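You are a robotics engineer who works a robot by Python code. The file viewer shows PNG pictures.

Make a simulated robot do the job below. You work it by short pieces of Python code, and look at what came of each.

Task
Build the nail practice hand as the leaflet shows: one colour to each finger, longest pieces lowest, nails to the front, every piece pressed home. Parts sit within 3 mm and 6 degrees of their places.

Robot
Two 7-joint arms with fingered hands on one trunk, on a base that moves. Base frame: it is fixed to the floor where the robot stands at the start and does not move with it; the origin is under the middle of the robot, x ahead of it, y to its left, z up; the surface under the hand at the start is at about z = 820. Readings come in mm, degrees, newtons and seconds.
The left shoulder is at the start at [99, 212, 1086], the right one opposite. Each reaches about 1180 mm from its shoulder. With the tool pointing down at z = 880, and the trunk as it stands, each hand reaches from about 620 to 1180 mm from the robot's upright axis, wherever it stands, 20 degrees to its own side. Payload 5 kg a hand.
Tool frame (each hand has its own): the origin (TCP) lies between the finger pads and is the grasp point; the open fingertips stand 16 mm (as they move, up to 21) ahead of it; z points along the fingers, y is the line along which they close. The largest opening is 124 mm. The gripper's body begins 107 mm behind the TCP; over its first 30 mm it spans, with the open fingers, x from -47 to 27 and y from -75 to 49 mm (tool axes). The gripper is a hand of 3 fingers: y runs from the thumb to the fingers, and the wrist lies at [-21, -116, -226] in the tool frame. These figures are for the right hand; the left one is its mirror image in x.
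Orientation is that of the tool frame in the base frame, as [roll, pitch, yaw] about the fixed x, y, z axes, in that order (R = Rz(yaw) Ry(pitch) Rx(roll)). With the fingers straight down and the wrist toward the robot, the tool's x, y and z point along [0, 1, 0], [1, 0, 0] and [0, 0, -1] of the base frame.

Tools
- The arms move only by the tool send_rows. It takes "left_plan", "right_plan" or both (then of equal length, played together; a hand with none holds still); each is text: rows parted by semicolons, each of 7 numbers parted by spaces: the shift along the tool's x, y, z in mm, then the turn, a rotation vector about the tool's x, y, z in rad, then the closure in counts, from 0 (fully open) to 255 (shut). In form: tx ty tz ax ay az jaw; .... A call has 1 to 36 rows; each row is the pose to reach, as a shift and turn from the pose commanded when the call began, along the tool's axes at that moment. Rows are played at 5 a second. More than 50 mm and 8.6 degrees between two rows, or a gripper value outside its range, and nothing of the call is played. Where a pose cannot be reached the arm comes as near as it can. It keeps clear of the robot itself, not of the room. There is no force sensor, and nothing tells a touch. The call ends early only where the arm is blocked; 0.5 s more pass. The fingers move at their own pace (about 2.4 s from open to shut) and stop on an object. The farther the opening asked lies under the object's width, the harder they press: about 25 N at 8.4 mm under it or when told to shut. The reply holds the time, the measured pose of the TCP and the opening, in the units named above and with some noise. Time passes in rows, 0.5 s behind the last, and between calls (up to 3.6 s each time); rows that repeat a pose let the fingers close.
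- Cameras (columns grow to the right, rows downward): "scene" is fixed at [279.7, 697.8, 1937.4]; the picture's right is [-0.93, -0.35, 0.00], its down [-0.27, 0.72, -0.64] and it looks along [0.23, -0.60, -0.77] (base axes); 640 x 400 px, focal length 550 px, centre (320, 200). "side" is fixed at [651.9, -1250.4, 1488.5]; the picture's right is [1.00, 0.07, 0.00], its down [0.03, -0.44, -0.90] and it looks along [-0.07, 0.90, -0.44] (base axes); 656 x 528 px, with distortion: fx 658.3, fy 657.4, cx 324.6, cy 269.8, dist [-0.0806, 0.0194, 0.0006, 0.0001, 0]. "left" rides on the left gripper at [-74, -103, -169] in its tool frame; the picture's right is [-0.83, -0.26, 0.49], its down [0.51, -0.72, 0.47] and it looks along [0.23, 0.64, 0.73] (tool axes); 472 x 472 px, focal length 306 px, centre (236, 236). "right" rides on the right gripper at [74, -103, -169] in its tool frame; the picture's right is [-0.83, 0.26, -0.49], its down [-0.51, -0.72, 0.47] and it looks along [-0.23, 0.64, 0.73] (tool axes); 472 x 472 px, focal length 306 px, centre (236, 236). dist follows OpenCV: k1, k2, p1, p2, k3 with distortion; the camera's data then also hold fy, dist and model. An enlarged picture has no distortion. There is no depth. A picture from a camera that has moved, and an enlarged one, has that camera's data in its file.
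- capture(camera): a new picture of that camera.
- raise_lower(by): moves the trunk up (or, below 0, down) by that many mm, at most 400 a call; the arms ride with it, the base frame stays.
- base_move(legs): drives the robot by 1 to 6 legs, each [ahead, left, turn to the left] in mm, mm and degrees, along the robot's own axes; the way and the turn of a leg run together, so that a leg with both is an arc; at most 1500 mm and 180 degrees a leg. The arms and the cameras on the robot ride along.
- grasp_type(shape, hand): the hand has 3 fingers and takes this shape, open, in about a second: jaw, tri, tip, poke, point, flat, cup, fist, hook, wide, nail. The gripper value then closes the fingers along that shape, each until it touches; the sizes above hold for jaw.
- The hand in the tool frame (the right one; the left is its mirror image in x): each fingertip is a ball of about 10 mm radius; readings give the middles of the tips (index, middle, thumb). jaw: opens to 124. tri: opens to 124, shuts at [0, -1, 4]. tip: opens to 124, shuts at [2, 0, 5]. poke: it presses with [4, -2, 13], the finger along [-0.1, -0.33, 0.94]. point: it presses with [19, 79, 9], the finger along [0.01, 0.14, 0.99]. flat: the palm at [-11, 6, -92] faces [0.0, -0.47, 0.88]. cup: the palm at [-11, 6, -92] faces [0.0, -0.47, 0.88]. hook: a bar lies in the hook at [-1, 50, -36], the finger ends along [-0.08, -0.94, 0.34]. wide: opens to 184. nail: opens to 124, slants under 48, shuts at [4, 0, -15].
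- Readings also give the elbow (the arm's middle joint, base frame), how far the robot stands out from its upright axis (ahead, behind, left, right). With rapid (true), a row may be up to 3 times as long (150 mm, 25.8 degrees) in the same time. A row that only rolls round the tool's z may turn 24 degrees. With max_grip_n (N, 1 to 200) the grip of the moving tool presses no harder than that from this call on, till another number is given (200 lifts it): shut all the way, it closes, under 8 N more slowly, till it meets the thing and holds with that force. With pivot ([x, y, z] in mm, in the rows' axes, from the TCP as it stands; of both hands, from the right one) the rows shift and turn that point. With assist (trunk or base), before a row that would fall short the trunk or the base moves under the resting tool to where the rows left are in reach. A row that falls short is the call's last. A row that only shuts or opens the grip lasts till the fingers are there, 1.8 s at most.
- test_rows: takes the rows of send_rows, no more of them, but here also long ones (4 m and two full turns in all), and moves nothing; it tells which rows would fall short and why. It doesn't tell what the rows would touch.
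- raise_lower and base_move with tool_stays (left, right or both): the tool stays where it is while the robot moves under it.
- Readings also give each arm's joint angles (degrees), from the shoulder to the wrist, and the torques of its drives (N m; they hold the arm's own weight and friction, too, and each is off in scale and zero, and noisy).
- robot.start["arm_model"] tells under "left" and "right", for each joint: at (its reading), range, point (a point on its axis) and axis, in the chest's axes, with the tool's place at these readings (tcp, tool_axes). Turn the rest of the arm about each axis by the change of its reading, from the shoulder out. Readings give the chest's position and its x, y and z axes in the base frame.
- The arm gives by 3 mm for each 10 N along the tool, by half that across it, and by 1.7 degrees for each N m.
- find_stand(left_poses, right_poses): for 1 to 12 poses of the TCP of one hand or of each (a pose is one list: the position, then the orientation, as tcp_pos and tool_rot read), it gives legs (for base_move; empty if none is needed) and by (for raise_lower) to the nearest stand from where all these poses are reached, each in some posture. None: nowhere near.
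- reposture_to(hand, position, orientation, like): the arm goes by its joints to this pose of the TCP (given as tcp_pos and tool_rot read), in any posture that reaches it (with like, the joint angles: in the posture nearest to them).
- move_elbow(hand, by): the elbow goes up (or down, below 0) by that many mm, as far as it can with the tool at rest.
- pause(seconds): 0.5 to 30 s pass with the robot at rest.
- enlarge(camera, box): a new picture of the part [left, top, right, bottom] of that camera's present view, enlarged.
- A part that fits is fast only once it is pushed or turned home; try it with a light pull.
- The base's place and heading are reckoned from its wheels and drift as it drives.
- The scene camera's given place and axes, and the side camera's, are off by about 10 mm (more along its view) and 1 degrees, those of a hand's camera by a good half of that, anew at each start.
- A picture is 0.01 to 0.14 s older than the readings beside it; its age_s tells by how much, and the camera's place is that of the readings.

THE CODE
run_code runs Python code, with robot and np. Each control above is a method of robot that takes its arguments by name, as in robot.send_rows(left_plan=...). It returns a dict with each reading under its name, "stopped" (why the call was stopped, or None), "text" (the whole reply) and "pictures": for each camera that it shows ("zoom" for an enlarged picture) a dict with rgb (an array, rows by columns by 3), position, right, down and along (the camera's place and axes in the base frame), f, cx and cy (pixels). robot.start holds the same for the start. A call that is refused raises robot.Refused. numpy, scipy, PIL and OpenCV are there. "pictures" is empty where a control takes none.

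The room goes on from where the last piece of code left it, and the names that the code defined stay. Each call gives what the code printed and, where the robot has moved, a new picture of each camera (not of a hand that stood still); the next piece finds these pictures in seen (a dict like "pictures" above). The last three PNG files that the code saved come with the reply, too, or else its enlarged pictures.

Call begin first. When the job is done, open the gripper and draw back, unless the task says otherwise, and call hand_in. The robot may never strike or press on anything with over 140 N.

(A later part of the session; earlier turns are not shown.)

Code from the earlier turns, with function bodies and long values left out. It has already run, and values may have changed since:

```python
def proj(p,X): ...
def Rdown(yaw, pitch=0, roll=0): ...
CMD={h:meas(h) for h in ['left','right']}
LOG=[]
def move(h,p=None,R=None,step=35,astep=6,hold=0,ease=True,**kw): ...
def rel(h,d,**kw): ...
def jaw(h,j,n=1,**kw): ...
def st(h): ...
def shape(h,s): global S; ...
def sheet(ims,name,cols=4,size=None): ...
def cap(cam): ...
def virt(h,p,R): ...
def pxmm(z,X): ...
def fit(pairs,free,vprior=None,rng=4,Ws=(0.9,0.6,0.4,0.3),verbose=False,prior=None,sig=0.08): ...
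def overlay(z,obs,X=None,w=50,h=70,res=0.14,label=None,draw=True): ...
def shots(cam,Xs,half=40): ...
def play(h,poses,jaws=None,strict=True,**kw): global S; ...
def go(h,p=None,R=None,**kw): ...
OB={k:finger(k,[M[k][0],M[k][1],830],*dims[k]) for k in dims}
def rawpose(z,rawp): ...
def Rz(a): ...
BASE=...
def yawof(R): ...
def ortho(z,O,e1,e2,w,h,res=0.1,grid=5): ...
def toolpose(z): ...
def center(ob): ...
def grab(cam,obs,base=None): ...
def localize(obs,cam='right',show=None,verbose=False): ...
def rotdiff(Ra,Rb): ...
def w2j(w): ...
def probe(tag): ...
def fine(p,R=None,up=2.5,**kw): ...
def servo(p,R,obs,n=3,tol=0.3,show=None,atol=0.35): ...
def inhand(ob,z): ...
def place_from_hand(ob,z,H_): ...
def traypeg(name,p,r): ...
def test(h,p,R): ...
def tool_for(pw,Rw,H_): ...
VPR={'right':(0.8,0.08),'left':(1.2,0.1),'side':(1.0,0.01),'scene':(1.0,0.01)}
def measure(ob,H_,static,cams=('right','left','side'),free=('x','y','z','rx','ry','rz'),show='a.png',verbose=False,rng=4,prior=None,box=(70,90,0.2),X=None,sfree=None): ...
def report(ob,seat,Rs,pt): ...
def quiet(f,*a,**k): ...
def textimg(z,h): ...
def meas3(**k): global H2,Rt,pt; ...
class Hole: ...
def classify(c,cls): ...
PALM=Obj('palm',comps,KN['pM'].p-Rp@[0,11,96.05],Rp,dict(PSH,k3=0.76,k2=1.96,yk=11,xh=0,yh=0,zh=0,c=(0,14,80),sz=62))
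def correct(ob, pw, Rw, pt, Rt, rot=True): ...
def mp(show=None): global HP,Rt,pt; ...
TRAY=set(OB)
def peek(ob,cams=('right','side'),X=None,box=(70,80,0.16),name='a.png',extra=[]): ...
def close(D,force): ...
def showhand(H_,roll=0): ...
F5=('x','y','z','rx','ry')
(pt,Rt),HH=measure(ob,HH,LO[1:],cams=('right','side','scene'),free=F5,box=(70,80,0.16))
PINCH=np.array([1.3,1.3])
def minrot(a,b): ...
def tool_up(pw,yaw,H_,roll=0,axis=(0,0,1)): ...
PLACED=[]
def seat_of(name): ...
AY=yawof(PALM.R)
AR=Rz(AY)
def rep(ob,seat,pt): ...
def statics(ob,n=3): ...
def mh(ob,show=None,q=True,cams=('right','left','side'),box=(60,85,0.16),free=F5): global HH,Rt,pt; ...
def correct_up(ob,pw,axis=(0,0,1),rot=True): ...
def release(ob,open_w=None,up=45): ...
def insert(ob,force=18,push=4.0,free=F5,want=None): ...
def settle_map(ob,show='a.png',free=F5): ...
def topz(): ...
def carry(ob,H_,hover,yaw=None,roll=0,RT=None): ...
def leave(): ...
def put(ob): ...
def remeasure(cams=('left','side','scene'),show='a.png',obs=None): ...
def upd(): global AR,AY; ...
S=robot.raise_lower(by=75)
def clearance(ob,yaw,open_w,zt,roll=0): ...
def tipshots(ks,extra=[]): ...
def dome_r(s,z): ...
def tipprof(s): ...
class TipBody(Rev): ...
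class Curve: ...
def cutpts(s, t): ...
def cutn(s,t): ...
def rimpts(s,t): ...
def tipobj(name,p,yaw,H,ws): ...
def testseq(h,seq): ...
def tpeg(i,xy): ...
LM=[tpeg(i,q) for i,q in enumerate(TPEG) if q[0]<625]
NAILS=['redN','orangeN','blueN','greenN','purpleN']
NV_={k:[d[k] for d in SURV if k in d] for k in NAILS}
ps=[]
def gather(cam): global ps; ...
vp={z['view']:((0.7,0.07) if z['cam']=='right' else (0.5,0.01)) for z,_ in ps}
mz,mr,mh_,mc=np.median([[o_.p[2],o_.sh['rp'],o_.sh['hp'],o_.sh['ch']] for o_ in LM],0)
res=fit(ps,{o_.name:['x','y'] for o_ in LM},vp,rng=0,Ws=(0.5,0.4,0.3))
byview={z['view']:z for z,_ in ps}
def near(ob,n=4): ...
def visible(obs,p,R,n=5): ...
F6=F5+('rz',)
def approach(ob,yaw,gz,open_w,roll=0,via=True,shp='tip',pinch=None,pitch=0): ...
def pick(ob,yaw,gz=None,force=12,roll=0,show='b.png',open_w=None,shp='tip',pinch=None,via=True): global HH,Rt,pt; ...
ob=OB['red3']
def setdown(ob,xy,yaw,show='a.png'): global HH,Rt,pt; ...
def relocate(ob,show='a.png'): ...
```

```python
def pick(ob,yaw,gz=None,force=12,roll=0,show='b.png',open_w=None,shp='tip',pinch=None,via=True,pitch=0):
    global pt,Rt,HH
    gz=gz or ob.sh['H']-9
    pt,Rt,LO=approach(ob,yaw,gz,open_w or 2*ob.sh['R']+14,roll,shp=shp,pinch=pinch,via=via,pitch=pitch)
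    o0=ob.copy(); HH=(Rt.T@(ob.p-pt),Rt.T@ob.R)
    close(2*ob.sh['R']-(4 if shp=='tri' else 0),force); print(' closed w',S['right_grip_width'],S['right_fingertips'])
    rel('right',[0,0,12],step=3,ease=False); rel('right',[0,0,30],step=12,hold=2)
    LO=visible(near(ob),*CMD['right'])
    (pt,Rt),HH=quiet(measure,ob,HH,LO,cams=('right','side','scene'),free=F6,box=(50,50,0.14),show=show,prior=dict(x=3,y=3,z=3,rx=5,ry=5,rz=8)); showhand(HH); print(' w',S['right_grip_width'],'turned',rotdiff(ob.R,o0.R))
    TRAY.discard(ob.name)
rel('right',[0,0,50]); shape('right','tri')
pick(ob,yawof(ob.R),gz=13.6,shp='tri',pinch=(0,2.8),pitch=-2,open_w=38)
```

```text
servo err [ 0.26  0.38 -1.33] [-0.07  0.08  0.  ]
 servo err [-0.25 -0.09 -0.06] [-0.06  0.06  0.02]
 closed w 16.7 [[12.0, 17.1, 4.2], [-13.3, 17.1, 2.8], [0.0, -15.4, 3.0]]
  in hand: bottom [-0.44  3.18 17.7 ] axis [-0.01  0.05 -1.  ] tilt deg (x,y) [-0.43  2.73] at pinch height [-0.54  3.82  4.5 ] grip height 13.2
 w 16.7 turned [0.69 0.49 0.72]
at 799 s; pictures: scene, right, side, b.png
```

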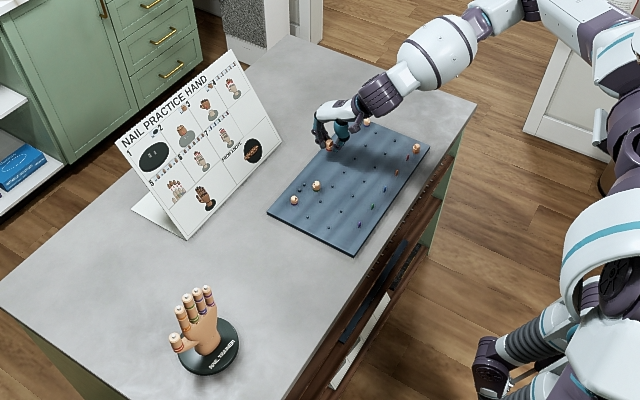

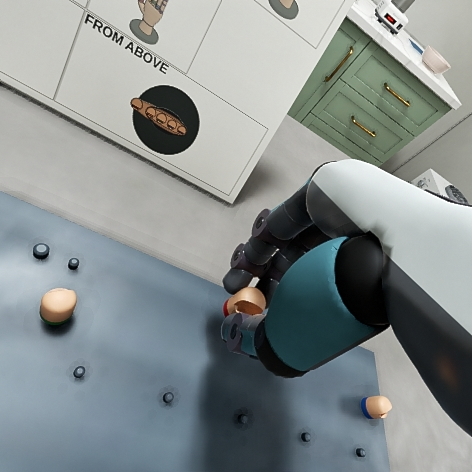

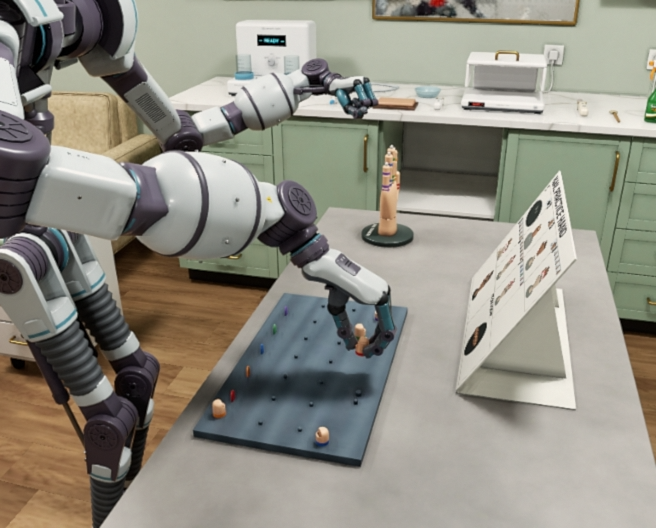

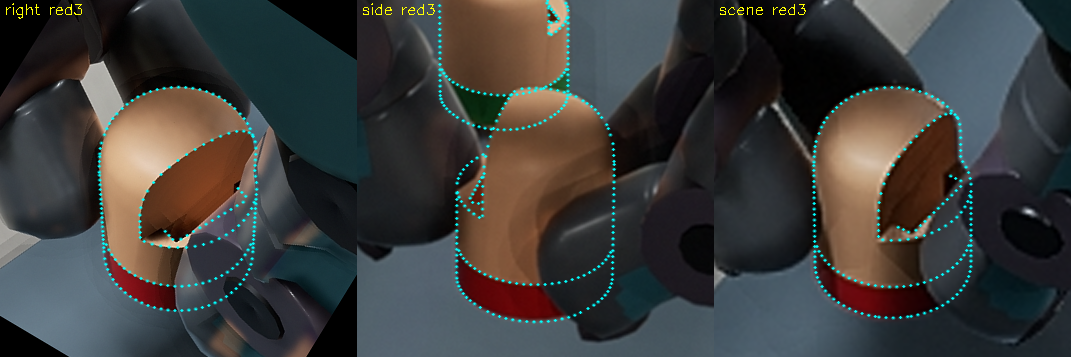

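```python
quiet(remeasure,show=None); upd(); print(AY,BASE.p)
def want_tip(ob,pw,rot=True):
    a=rotdiff(AR,ob.R); return correct(ob,pw,AR,pt,Rt,rot=rot or abs(a[2])>0.8)
def rep(ob,seat,pt):
    ax=AR.T@ob.R@[0,0,1]; d=AR.T@(ob.p-seat)
    print('  part-seat',d,'tilt',np.degrees(ax[:2]),('yaw %.1f'%rotdiff(ob.R,AR)[2]) if ob.name[-1] in '3N' else '','tool true-cmd',pt-CMD['right'][0],'w',S['right_grip_width'])
    return d
seat,_=seat_of(ob.name)
carry(ob,HH,20,RT=tool_for(seat+AR@[3,3.5,20],AR,HH)); st('right')
mh(ob,'a.png',q=False,free=F6,box=(70,90,0.17)); showhand(HH)
```

```text
-14.883661763999148 [692.59 274.05 835.72]
right at [ 708.3  339.2 1008.8] [177.1, 0.6, 74.6] err [-0.31 -0.88 -0.91] [-0.18 -0.1   0.21] w 15.0 tips [[13.1, 16.7, 5.5], [-12.5, 18.5, 3.4], [1.0, -15.8, 2.8]] q [88.8, -12.8, -92.9, 66.0, 40.2, -89.9, 96.5] chest [-1.9, -2.0, 1368.6]
  n ri:palm 0/0 ri:red1 119/120 ri:orange1 0/0 ri:green1 0/0 ri:red3 119/128 le:red3 76/83 le:palm 169/180 le:red1 218/227 le:orange1 108/114 le:green1 95/96 si:red3 17/28 si:palm 80/94 si:red1 70/92 si:orange1 52/64 si:green1 0/0
  sd [0.13 0.12 0.07 0.28 0.26 0.35]
  part-seat [ 0.45  3.05 18.98] tilt [0.26 1.46] yaw 1.3 tool true-cmd [-2.68  0.32 -0.98] w 15.0
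  in hand: bottom [-0.35  3.27 17.64] axis [ 0.01  0.05 -1.  ] tilt deg (x,y) [0.83 3.13] at pinch height [-0.16  3.99  4.5 ] grip height 13.2
at 811 s; pictures: scene, right, side, a.png
```

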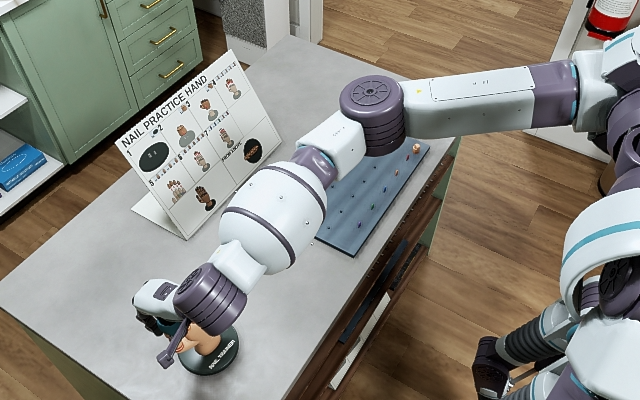

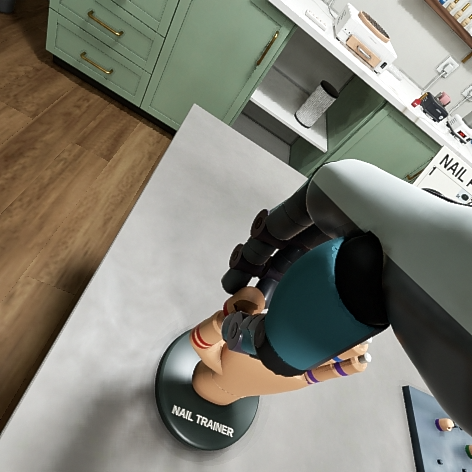

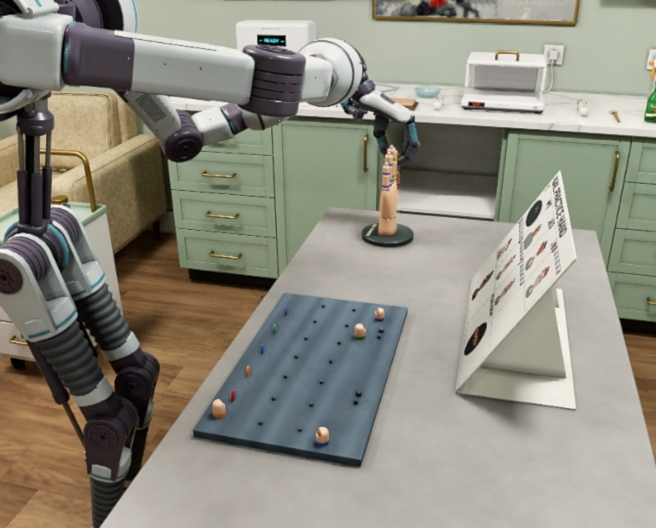

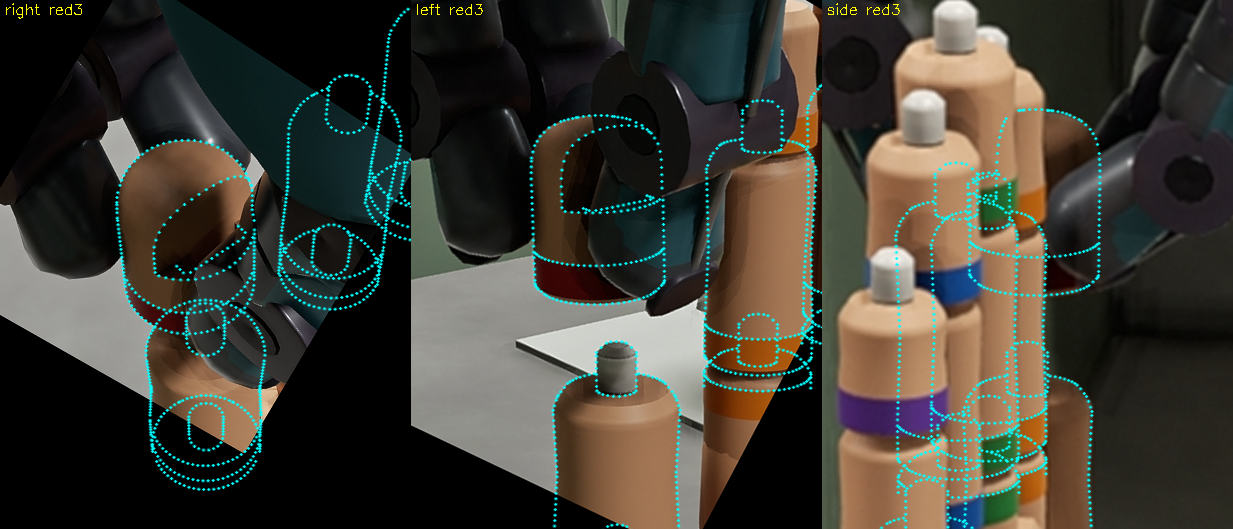

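```python
def statics(ob,n=3):
    seat,_=seat_of(ob.name)
    return [PALM,BASE]+sorted(PLACED,key=lambda o_:np.linalg.norm(center(o_)-seat))[:n]
insert(ob,free=F6,want=want_tip,push=3.8); 
release(ob,open_w=32,up=30); rel('right',AR@[0,6,60],step=15,hold=2); settle_map(ob,free=F6); print('yaw',rotdiff(ob.R,AR))
```

```text
n ri:palm 0/0 ri:base 175/193 ri:red1 120/122 ri:orange1 0/0 ri:green1 0/0 ri:red3 127/136 le:red3 78/84 le:palm 165/181 le:base 153/165 le:red1 215/225 le:orange1 108/113 le:green1 95/96 si:red3 18/30 si:palm 80/95 si:base 189/261 si:red1 70/91 si:orange1 52/65 si:green1 0/0
  sd [0.11 0.1  0.06 0.26 0.25 0.34]
  part-seat [ 0.52  3.   18.87] tilt [0.23 1.55] yaw 1.3 tool true-cmd [-2.76  0.45 -0.82] w 15.0
  in hand: bottom [-0.48  3.43 17.91] axis [ 0.02  0.05 -1.  ] tilt deg (x,y) [0.88 3.13] at pinch height [-0.27  4.17  4.5 ] grip height 13.4
  part-seat [-0.54  0.23 14.37] tilt [0.21 0.07] yaw -0.0 tool true-cmd [-3.11  0.77 -0.52] w 15.0
  part-seat [-0.26 -0.8  10.33] tilt [-0.14 -0.25] yaw -0.7 tool true-cmd [-3.35  0.24 -0.71] w 15.1
  part-seat [ 0.06 -0.04  6.11] tilt [ 0.51 -1.37] yaw 0.1 tool true-cmd [-3.1   0.21  0.88] w 16.2
Traceback (most recent call last):
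  File "code82", line 5, in <module>
    insert(ob,free=F6,want=want_tip,push=3.8);
    ~~~~~~^^^^^^^^^^^^^^^^^^^^^^^^^^^^^^^^^^^
  File "code63", line 16, in insert
    if d[2]>5.3: raise Stop('does not go on')
                 ^^^^^^^^^^^^^^^^^^^^^^^^^^^^
Stop: does not go on
at 814 s; pictures: scene, right, side, b.png
```

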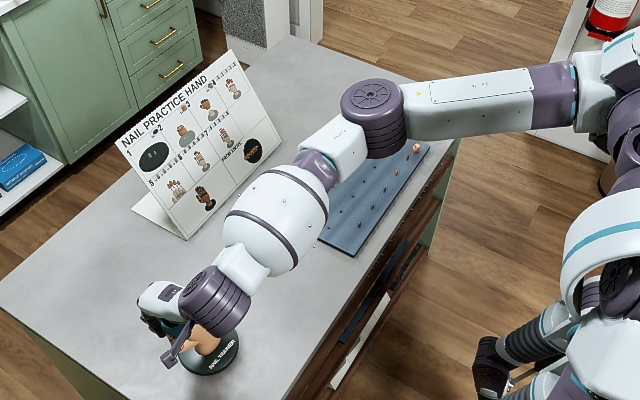

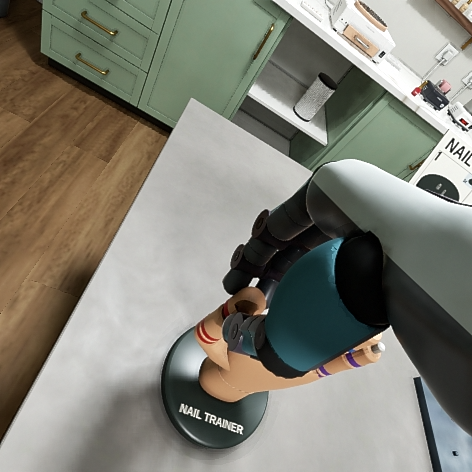

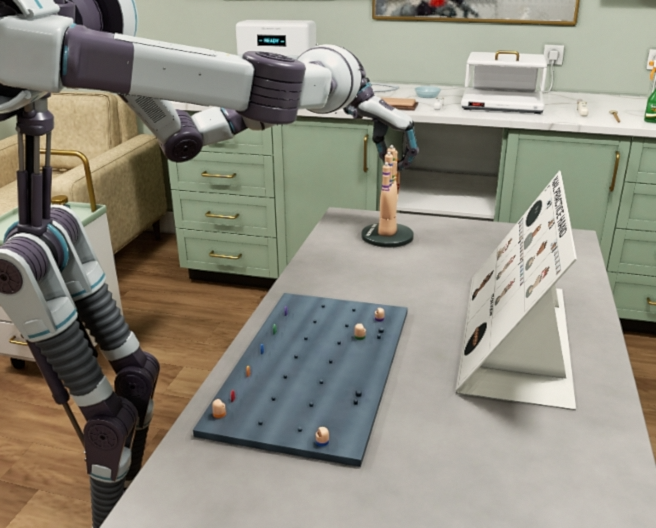

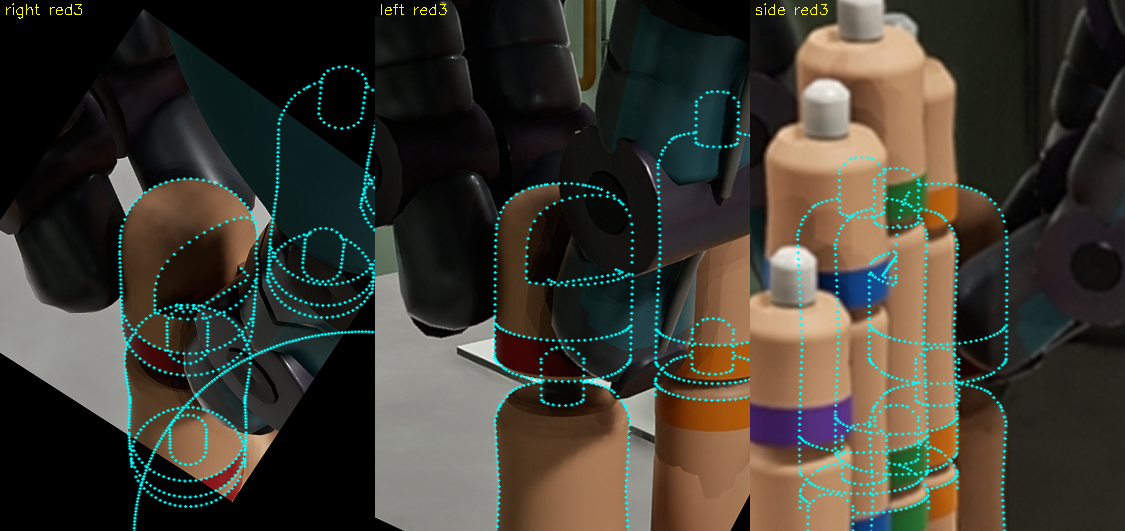

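```python
for l in LOG[-4:]: print(l['right_fingertips'],l['right_grip_width'],l['right_joint torques'],l['right_tcp_pos'])
X=seat+[0,0,45]
ims=[overlay(shots(c_,[X],max(45,int(80*pxmm(cap(c_),X))))[0],[],X,110,140,0.2) for c_ in('left','side','scene')]
sheet(ims,'a.png')
```

```text
[[13.1, 16.7, 5.5], [-12.5, 18.5, 3.4], [1.0, -15.8, 2.8]] 15.0 [47.01, -5.74, 18.26, 1.48, -1.15, 0.22, 0.19] [708.3, 339.2, 1008.8]
[[13.1, 16.7, 5.5], [-12.5, 18.5, 3.4], [1.0, -15.8, 2.8]] 15.0 [46.49, -6.44, 18.51, 2.21, -1.0, 0.28, 0.24] [705.2, 337.0, 1004.8]
[[12.4, 17.7, 5.1], [-12.7, 17.1, 4.3], [0.9, -16.7, 3.8]] 15.1 [46.38, -5.91, 18.85, 1.89, -1.05, 0.23, 0.19] [706.1, 335.8, 999.9]
[[11.6, 15.5, 5.8], [-12.7, 17.1, 4.3], [0.9, -16.7, 3.8]] 16.2 [43.23, -6.27, 16.73, 1.89, -0.5, 0.15, 0.17] [706.5, 336.6, 994.8]
at 814 s; pictures: a.png
```

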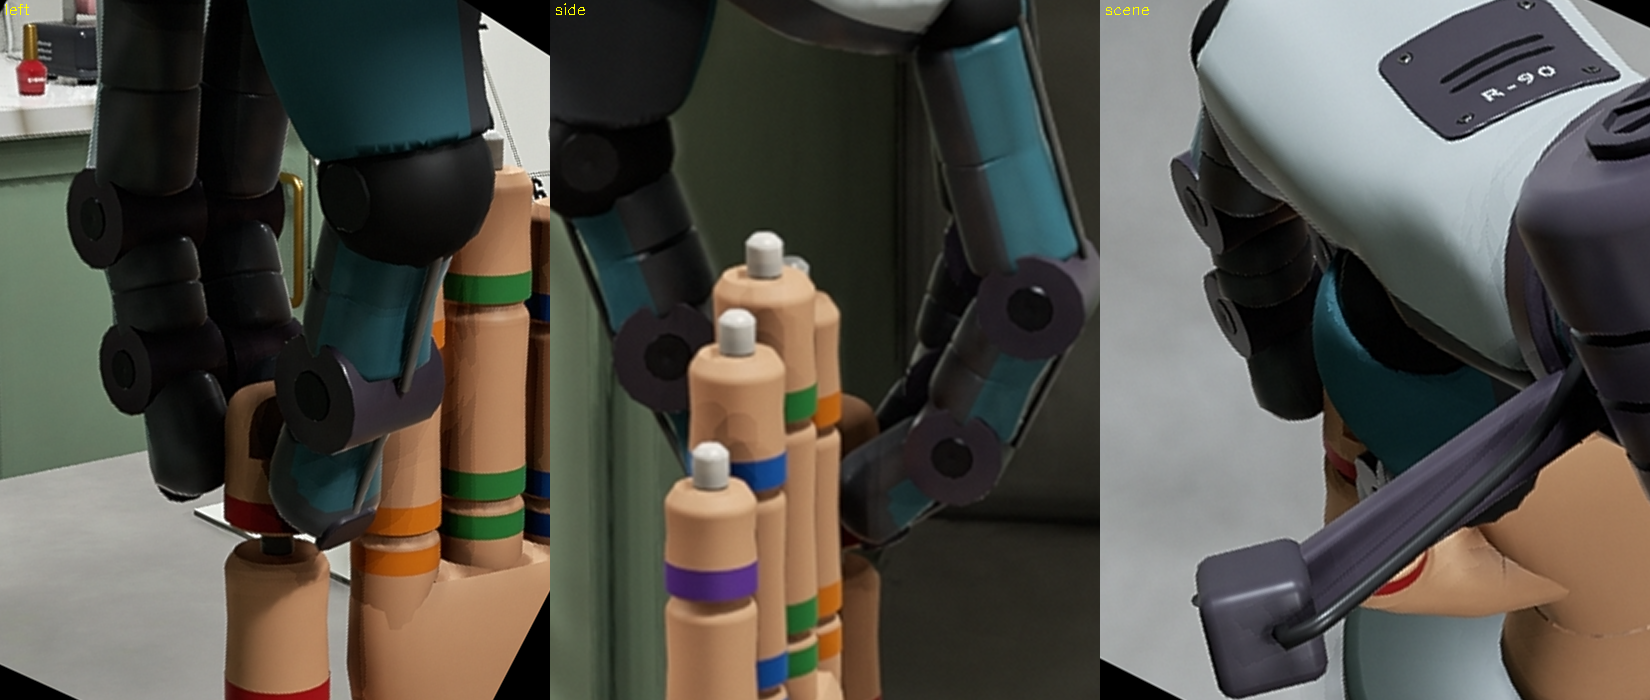

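```python
rel('right',[0,0,6],step=2,ease=False,hold=3); d=mh(ob,free=F6); print(S['right_joint torques'])
pc,Rc_=want_tip(ob,seat+AR@[0,0.3,9.5],rot=True); fine(pc,Rc_); d=mh(ob,free=F6); print(S['right_joint torques'])
for i in range(3):
    rel('right',[0,0,-1.8],hold=3); d=mh(ob,free=F6,show='b.png'); print('     ',HH[0],S['right_joint torques'])
```

```text
part-seat [ 0.05 -0.26 10.49] tilt [ 0.93 -0.53] yaw 0.8 tool true-cmd [-2.83  0.23 -0.51] w 16.6
[46.66, -6.53, 18.52, 1.8, -1.03, 0.32, 0.2]
  part-seat [0.14 0.38 8.9 ] tilt [-0.1  -0.11] yaw -0.2 tool true-cmd [-2.8   0.38 -0.96] w 16.6
[46.53, -6.68, 18.29, 2.1, -1.08, 0.28, 0.26]
  part-seat [0.   0.04 8.02] tilt [-0.11  0.18] yaw -0.2 tool true-cmd [-2.94  0.13 -0.22] w 16.6
      [-0.95  2.95 17.47] [45.85, -6.16, 18.41, 1.78, -0.93, 0.28, 0.24]
  part-seat [-0.02 -0.01  6.93] tilt [-0.87  0.76] yaw -0.6 tool true-cmd [-2.94  0.12  0.19] w 16.8
      [-1.    2.97 17.16] [44.94, -6.09, 17.75, 2.16, -0.7, 0.25, 0.16]
  part-seat [ 0.01 -0.01  6.25] tilt [-0.89  0.6 ] yaw -0.4 tool true-cmd [-2.96  0.08  1.22] w 16.8
      [-0.97  3.01 17.06] [44.02, -6.19, 16.78, 2.14, -0.47, 0.1, 0.15]
at 819 s; pictures: scene, side, b.png
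```

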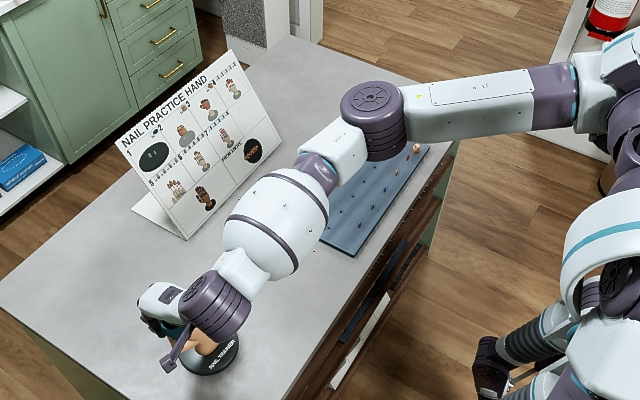

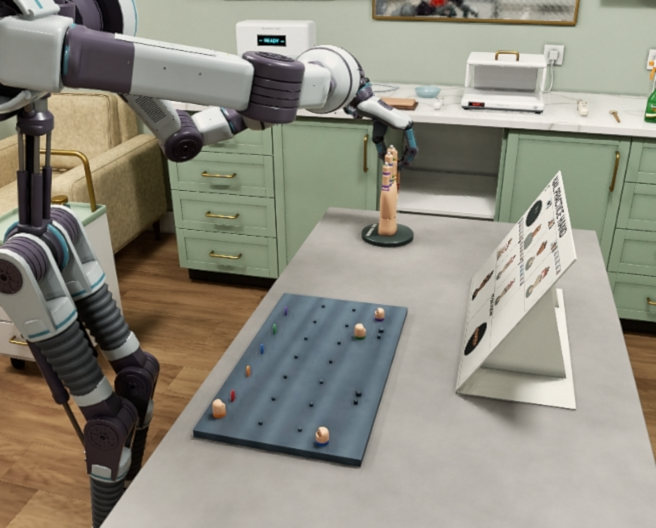

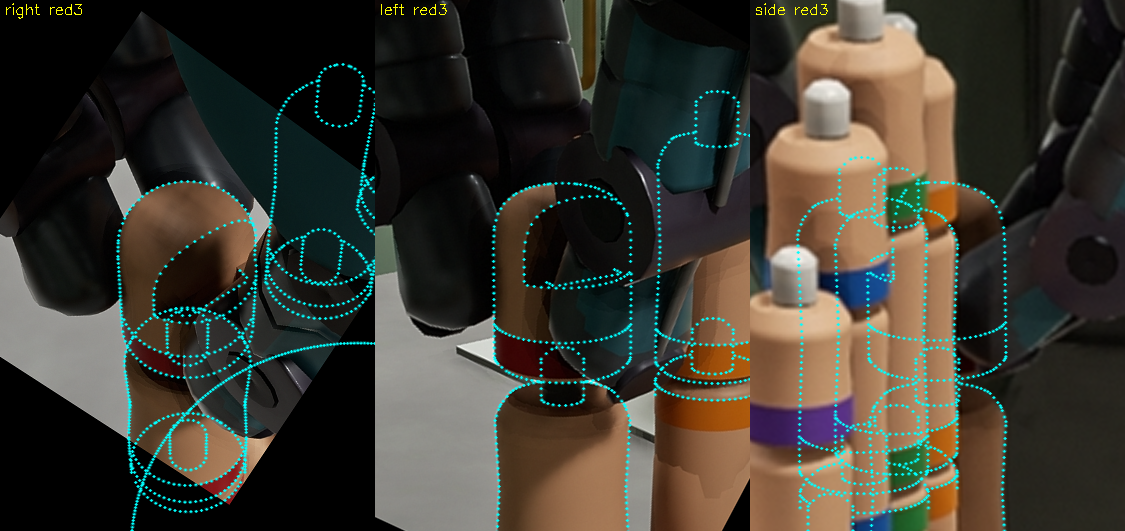

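```python
for i in range(7):
    rel('right',[0,0,-1.5],hold=3,max_grip_n=20); d=mh(ob,free=F6,show='b.png'); print('     ',HH[0],S['right_joint torques'])
    if (pt-CMD['right'][0])[2]>3.3: break
```

```text
part-seat [ 0.08 -0.06  5.75] tilt [-0.8  -0.59] yaw 1.2 tool true-cmd [-3.28 -0.48  2.34] w 15.5
      [-0.48  3.19 17.21] [42.9, -5.68, 16.06, 1.84, -0.31, 0.03, 0.06]
  part-seat [ 0.11 -0.06  4.96] tilt [-0.93 -0.99] yaw 1.2 tool true-cmd [-3.38 -0.51  3.07] w 15.5
      [-0.47  3.31 17.23] [41.7, -4.94, 15.45, 1.84, -0.05, -0.01, 0.06]
  part-seat [ 0.15 -0.03  4.44] tilt [-1.15 -1.06] yaw 0.4 tool true-cmd [-3.54 -0.65  4.06] w 15.1
      [-0.3   3.44 17.26] [39.74, -4.34, 15.1, 1.67, -0.04, -0.06, 0.01]
at 822 s; pictures: scene, side, b.png
```

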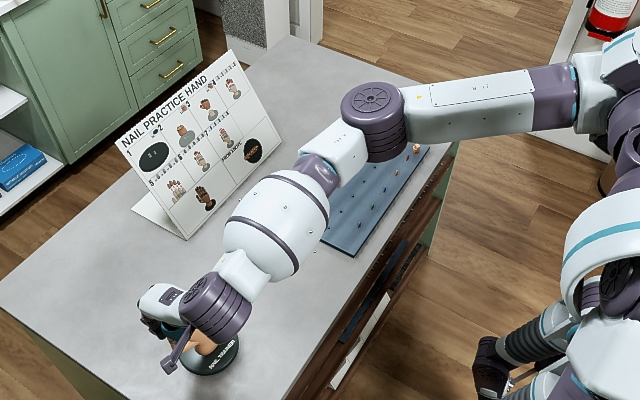

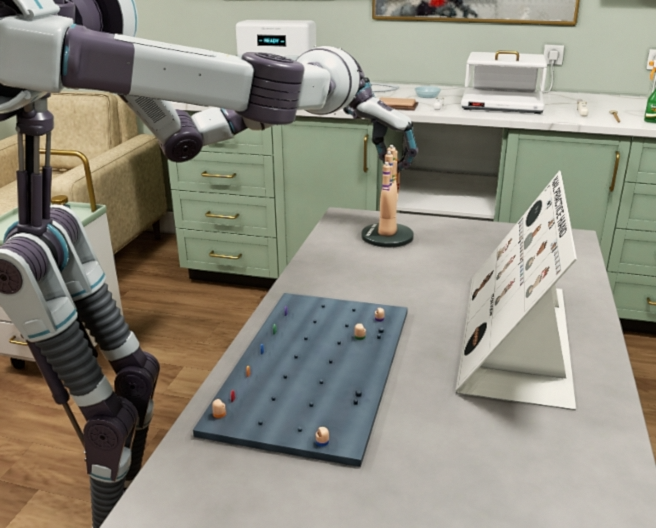

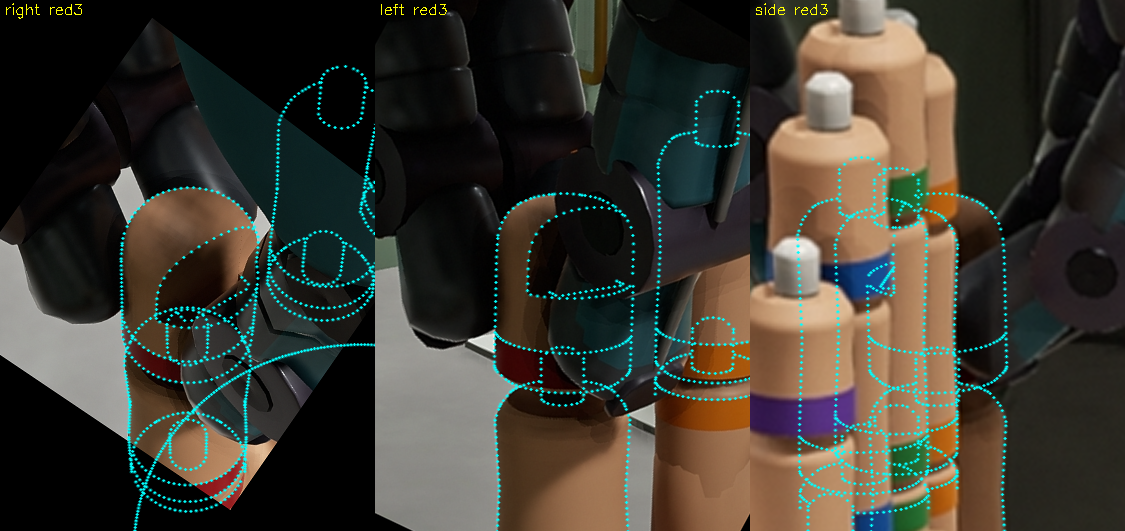

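```python
def rawcheck():
    obs=[o_.copy() for o_ in PLACED if o_.name in('purple2','blue2','green2','purple1')]; old=[o_.p.copy() for o_ in obs]; bb=BASE.copy()
    ps=grab('side',obs+[bb]); res=fit(ps,{o_.name:['x','z'] for o_ in obs+[bb]},rng=4)
    print([(o_.name,(o_.p-q).round(2)[[0,2]]) for o_,q in zip(obs+[bb],old+[BASE.p])])
rawcheck()
X=seat+[0,0,3]
i1=overlay(shots('left',[X],40)[0],[],X,50,50,0.08)
rel('right',[0,0,3.5],step=1.8,ease=False,hold=3); d=mh(ob,free=F6); rawcheck(); print(S['right_joint torques'])
i2=overlay(shots('left',[X],40)[0],[],X,50,50,0.08)
sheet([i1,i2],'a.png')
```

```text
[('purple1', array([0.25, 1.47])), ('green2', array([-0.05,  0.95])), ('blue2', array([0.07, 1.2 ])), ('purple2', array([0.22, 1.57])), ('base', array([0.15, 0.02]))]
  part-seat [0.09 0.01 4.42] tilt [-1.18 -0.52] yaw -0.1 tool true-cmd [-3.47 -0.47  0.79] w 14.9
[('purple1', array([0.36, 0.79])), ('green2', array([0.25, 0.51])), ('blue2', array([0.29, 0.6 ])), ('purple2', array([0.38, 0.85])), ('base', array([0.14, 0.04]))]
[43.62, -6.69, 16.74, 1.69, -0.72, 0.27, 0.22]
at 824 s; pictures: scene, side, a.png
```

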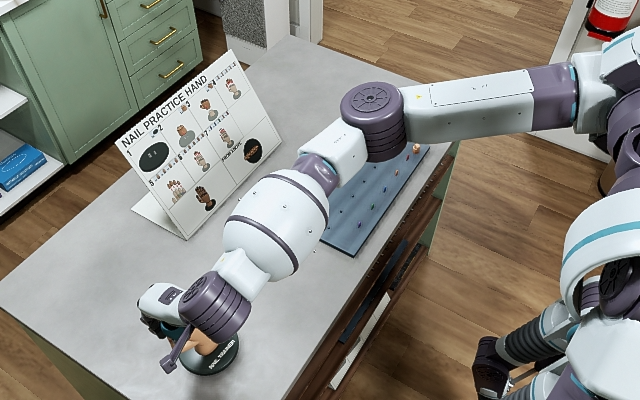

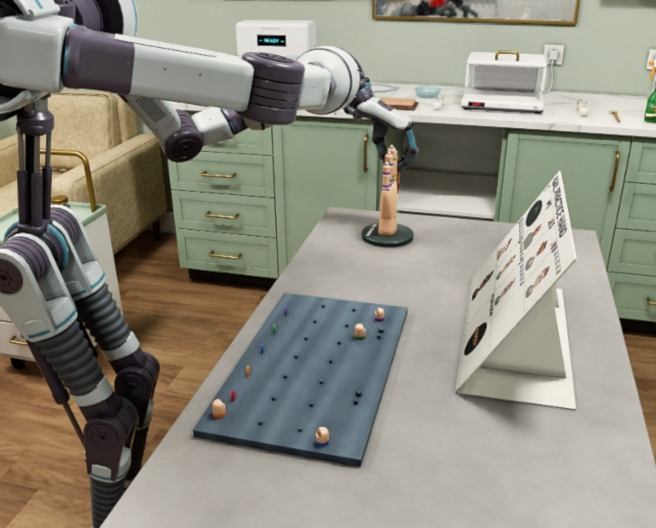

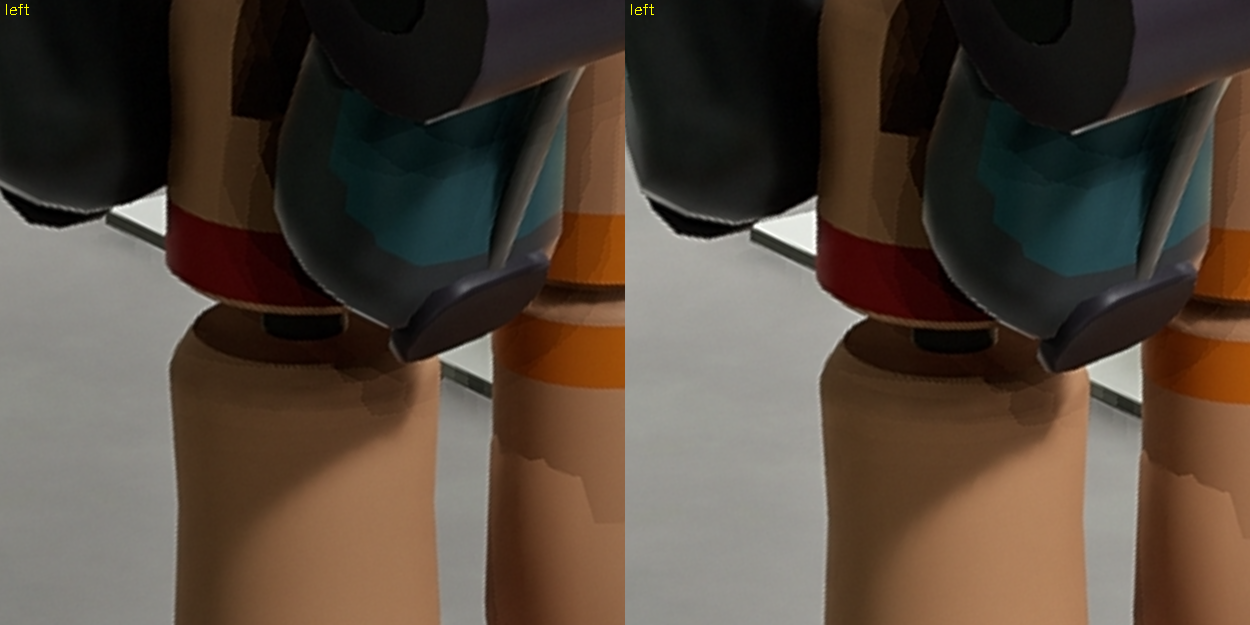

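```python
rel('right',[0,0,1.4],hold=2)
play('right',[CMD['right']]*5,[w2j(w) for w in(12,16,20,24,28)]); jaw('right',w2j(28),3); print(S['right_fingertips'],S['right_joint torques'])
d=mh(ob,free=F6,show='a.png'); rawcheck()
```

```text
[[13.5, 22.7, 5.6], [-12.3, 24.0, 4.4], [0.3, -24.4, 3.1]] [46.09, -6.81, 18.39, 1.85, -1.08, 0.28, 0.29]
  part-seat [ 0.03 -0.05  4.43] tilt [-1.02 -0.51] yaw -0.0 tool true-cmd [-3.   0.5 -0.8] w 28.5
[('purple1', array([ 0.03, -0.06])), ('green2', array([-0.14, -0.04])), ('blue2', array([-0.12, -0.13])), ('purple2', array([ 0.02, -0.03])), ('base', array([0.13, 0.04]))]
at 828 s; pictures: scene, right, side, a.png
```

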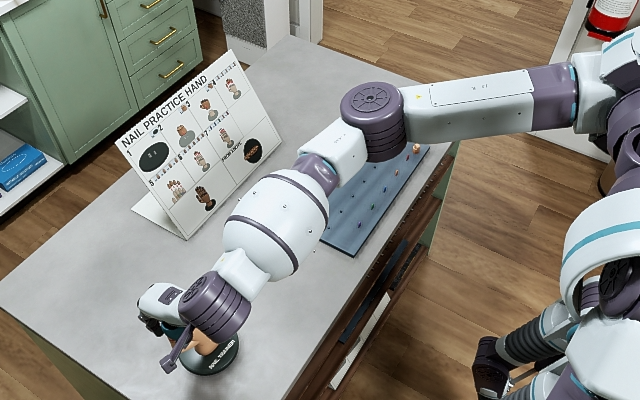

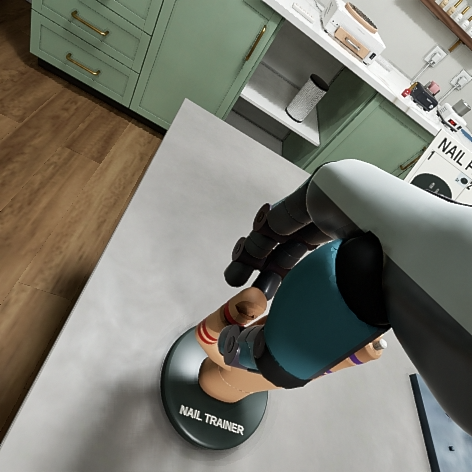

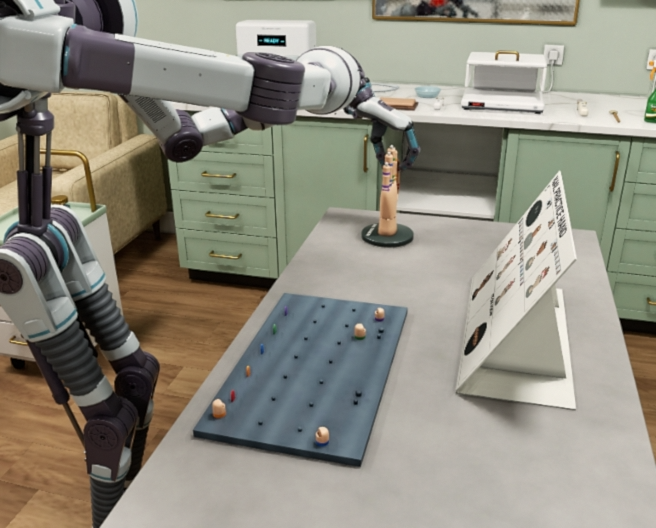

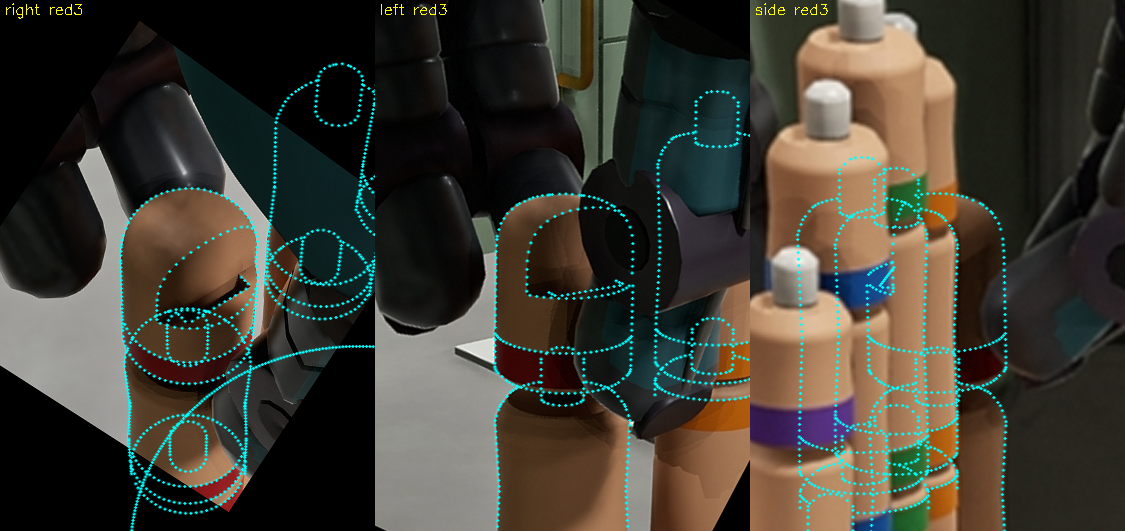

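```python
def rawcheck():
    obs=[o_.copy() for o_ in PLACED if o_.name in('purple2','green2')]; old=[o_.p.copy() for o_ in obs]; bb=BASE.copy()
    ps=grab('side',obs+[bb]); res=fit(ps,{o_.name:['x','z'] for o_ in obs+[bb]},rng=5)
    out={o_.name:(o_.p-q).round(2)[[0,2]] for o_,q in zip(obs+[bb],old+[BASE.p])}; print('     side view:',out); return out
close(18,25); d=mh(ob,free=F6); print(S['right_fingertips']); n0=-0.7
rel('right',[0,0,-4.5],step=1.5,ease=False,hold=3); d=mh(ob,free=F6); rawcheck()
for i in range(6):
    rel('right',[0,0,-1.6],hold=3); d=mh(ob,free=F6,show='b.png'); give=(pt-CMD['right'][0])[2]-n0; print('     %.0f N'%(give/0.3),HH[0],S['right_joint torques']); rc=rawcheck()
    if give>8 or d[2]<0.3 or abs(rc['base'][1])>0.6: break
```

```text
part-seat [ 0.11 -0.07  4.62] tilt [-0.49 -1.31] yaw -1.1 tool true-cmd [-3.28  0.43 -0.72] w 15.0
[[11.6, 14.9, 3.7], [-12.0, 18.4, 5.1], [1.0, -15.0, 3.4]]
  part-seat [ 0.09 -0.02  4.43] tilt [-0.75 -2.73] yaw -1.5 tool true-cmd [-3.53  0.31  3.24] w 14.9
     side view: {'green2': array([0.18, 0.79]), 'purple2': array([0.35, 1.36]), 'base': array([0.13, 0.04])}
  part-seat [ 0.27 -0.16  3.95] tilt [-1.09 -2.71] yaw -1.6 tool true-cmd [-3.62  0.3   4.37] w 15.0
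     17 N [-1.37  3.91 16.89] [39.72, -4.47, 14.1, 1.3, 0.35, -0.28, -0.03]
     side view: {'green2': array([0.13, 0.92]), 'purple2': array([0.32, 1.51]), 'base': array([0.14, 0.04])}
  part-seat [-0.21  0.22  1.67] tilt [-0.49 -2.21] yaw -1.6 tool true-cmd [-2.83 -0.09  2.35] w 15.0
     10 N [-0.79  2.7  15.46] [40.46, -4.75, 14.8, 1.12, -0.01, -0.09, 0.02]
     side view: {'green2': array([0.24, 0.81]), 'purple2': array([0.39, 1.33]), 'base': array([0.15, 0.03])}
  part-seat [0.08 0.14 0.8 ] tilt [-0.56 -2.42] yaw -1.2 tool true-cmd [-3.31  0.44  4.19] w 15.0
     16 N [-1.25  3.5  16.63] [40.4, -5.11, 14.95, 1.26, 0.08, -0.12, 0.03]
     side view: {'green2': array([0.13, 0.71]), 'purple2': array([0.34, 1.16]), 'base': array([0.14, 0.03])}
  part-seat [0.09 0.08 0.11] tilt [-0.41 -1.64] yaw -1.3 tool true-cmd [-3.28  0.56  5.  ] w 15.0
     19 N [-1.44  3.51 16.52] [39.1, -4.79, 13.85, 1.12, 0.41, -0.24, -0.05]
     side view: {'green2': array([0.09, 0.73]), 'purple2': array([0.3 , 1.23]), 'base': array([0.15, 0.03])}
at 836 s; pictures: scene, right, side, b.png
```

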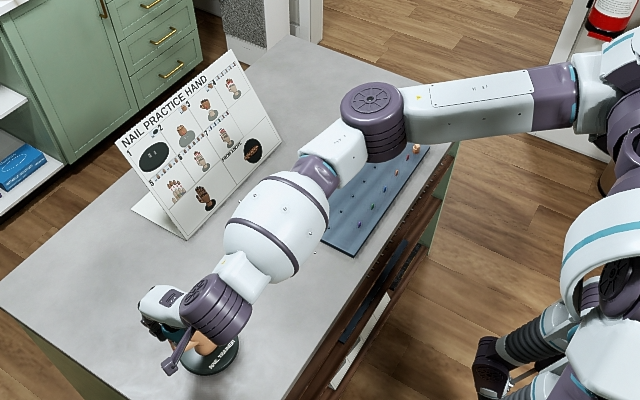

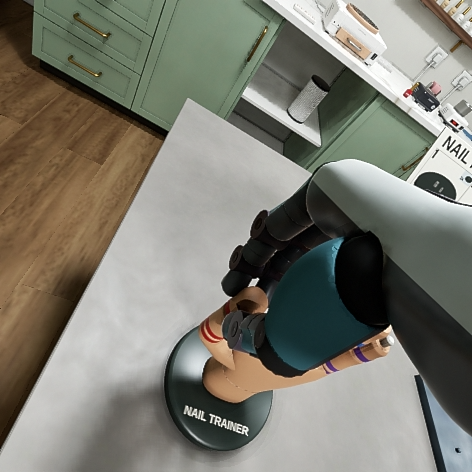

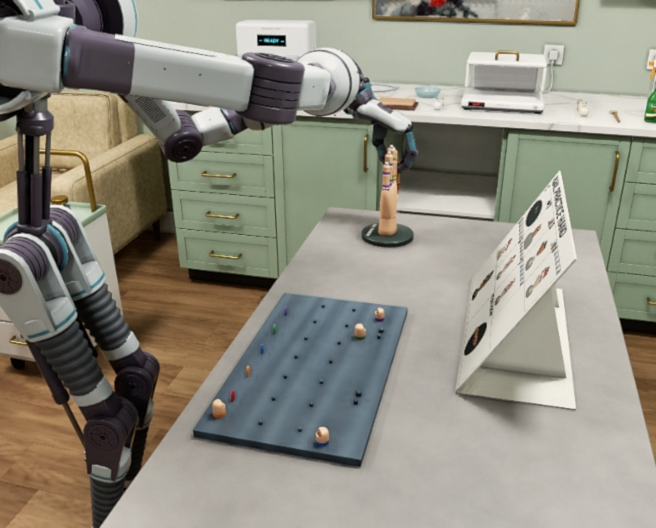

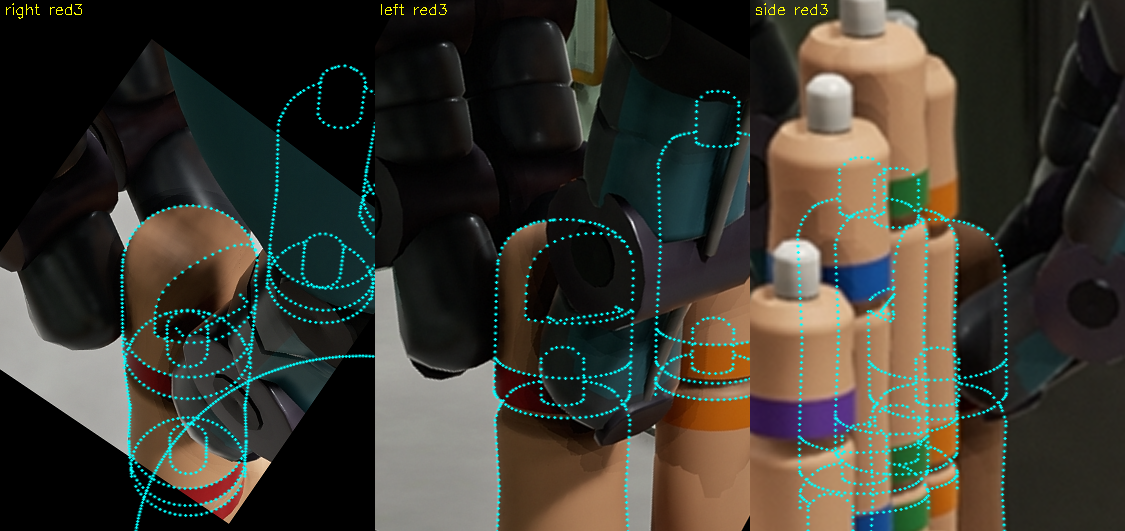

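```python
rel('right',[0,0,-1.6],hold=4); d=mh(ob,free=F6); give=(pt-CMD['right'][0])[2]-n0; print('     %.0f N'%(give/0.3)); rawcheck()
rel('right',[0,0,give+0.5],step=1.8,ease=False,hold=3); d=mh(ob,free=F6); rawcheck()
play('right',[CMD['right']]*5,[w2j(w) for w in(12,16,20,24,28)])
release(ob,open_w=32,up=30); rel('right',AR@[0,6,60],step=15,hold=2); settle_map(ob,free=F6,show=None); print('yaw',rotdiff(ob.R,AR))
leave(); remeasure()
```

```text
part-seat [0.09 0.09 0.  ] tilt [-0.32 -1.37] yaw -1.4 tool true-cmd [-3.24  0.7   6.41] w 15.1
     24 N
     side view: {'green2': array([0.14, 0.83]), 'purple2': array([0.36, 1.37]), 'base': array([0.16, 0.02])}
  part-seat [0.02 0.   0.08] tilt [-0.1  -0.88] yaw -1.1 tool true-cmd [-2.97  0.76 -0.7 ] w 14.9
     side view: {'green2': array([ 0.73, -0.11]), 'purple2': array([ 0.92, -0.2 ]), 'base': array([0.14, 0.04])}
 placed red3 part-seat [ 0.13 -0.03 -0.04] tilt [-0.43 -0.9 ] [('le', 227), ('si', 62), ('ri', 211)] side cam shift [-0.    0.16 -0.25]
yaw [ 0.77 -0.64 -1.34]
{574: array([-0.22,  2.3 , -2.56, -0.15, -0.09,  0.02]), 575: array([ 0.04, -0.1 , -0.02, -0.  ,  0.  ,  0.  ]), 576: array([-0.27,  0.19, -1.26,  0.01, -0.01, -0.  ])}
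palm moved [ 0.   -0.18  0.01] [0.01 0.05 0.12] [('le', 164, 184), ('si', 78, 87), ('sc', 110, 135)]
red1 moved [-0.06 -0.15 -0.09] [0.44 0.25 0.  ] [('le', 155, 168), ('si', 53, 74), ('sc', 125, 137)]
orange1 moved [ 0.01 -0.15  0.03] [-0.06 -0.11 -0.  ] [('le', 145, 153), ('si', 28, 36), ('sc', 103, 121)]
green1 moved [ 0.05 -0.16  0.07] [-0.22 -0.14  0.  ] [('le', 93, 94), ('si', 0, 0), ('sc', 80, 85)]
blue1 moved [ 0.1  -0.14 -0.01] [0.1  0.09 0.  ] [('le', 79, 85), ('si', 28, 45), ('sc', 99, 111)]
purple1 moved [ 0.17 -0.19  0.02] [-0.26  0.03 -0.  ] [('le', 72, 75), ('si', 96, 127), ('sc', 97, 109)]
orange2 moved [-0.   -0.14 -0.  ] [ 0.11  0.05 -0.  ] [('le', 162, 172), ('si', 39, 53), ('sc', 127, 168)]
green2 moved [ 0.06 -0.16  0.  ] [-0.02  0.02 -0.  ] [('le', 124, 137), ('si', 64, 113), ('sc', 153, 185)]
blue2 moved [ 0.13 -0.16  0.  ] [ 0.01 -0.02  0.  ] [('le', 102, 109), ('si', 64, 131), ('sc', 127, 156)]
purple2 moved [ 0.18 -0.17  0.01] [-0.08 -0.02  0.  ] [('le', 107, 111), ('si', 132, 168), ('sc', 126, 150)]
red3 moved [ 0.03 -0.17 -0.  ] [-0.14 -0.06 -0.  ] [('le', 238, 256), ('si', 64, 116), ('sc', 221, 239)]
base moved [ 0.05 -0.24  0.  ] [0. 0. 0.] [('le', 154, 166), ('si', 165, 261), ('sc', 114, 184)]
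   red1 vs knuckle [0.08 0.12 0.07] tilt [-0.06 -0.14]
   orange1 vs knuckle [-0.04  0.04  0.11] tilt [-0.21 -0.09]
   green1 vs knuckle [-0.05 -0.11  0.29] tilt [-0.81  0.79]
   blue1 vs knuckle [-0.03 -0.1   0.14] tilt [-0.04  0.09]
   purple1 vs knuckle [-0.03 -0.09  0.27] tilt [-0.25  0.09]
   orange2 vs knuckle [-0.09  0.03 39.22] tilt [-0.48  0.2 ]
   green2 vs knuckle [-0.14 -0.06 43.29] tilt [-0.58  0.48]
   blue2 vs knuckle [-0.15 -0.07 40.34] tilt [-0.5   0.37]
   purple2 vs knuckle [-0.17 -0.08 32.36] tilt [-0.11 -0.07]
   red3 vs knuckle [ 0.06  0.19 34.13] tilt [-0.74 -0.75]
at 849 s; pictures: scene, right, side, a.png
```

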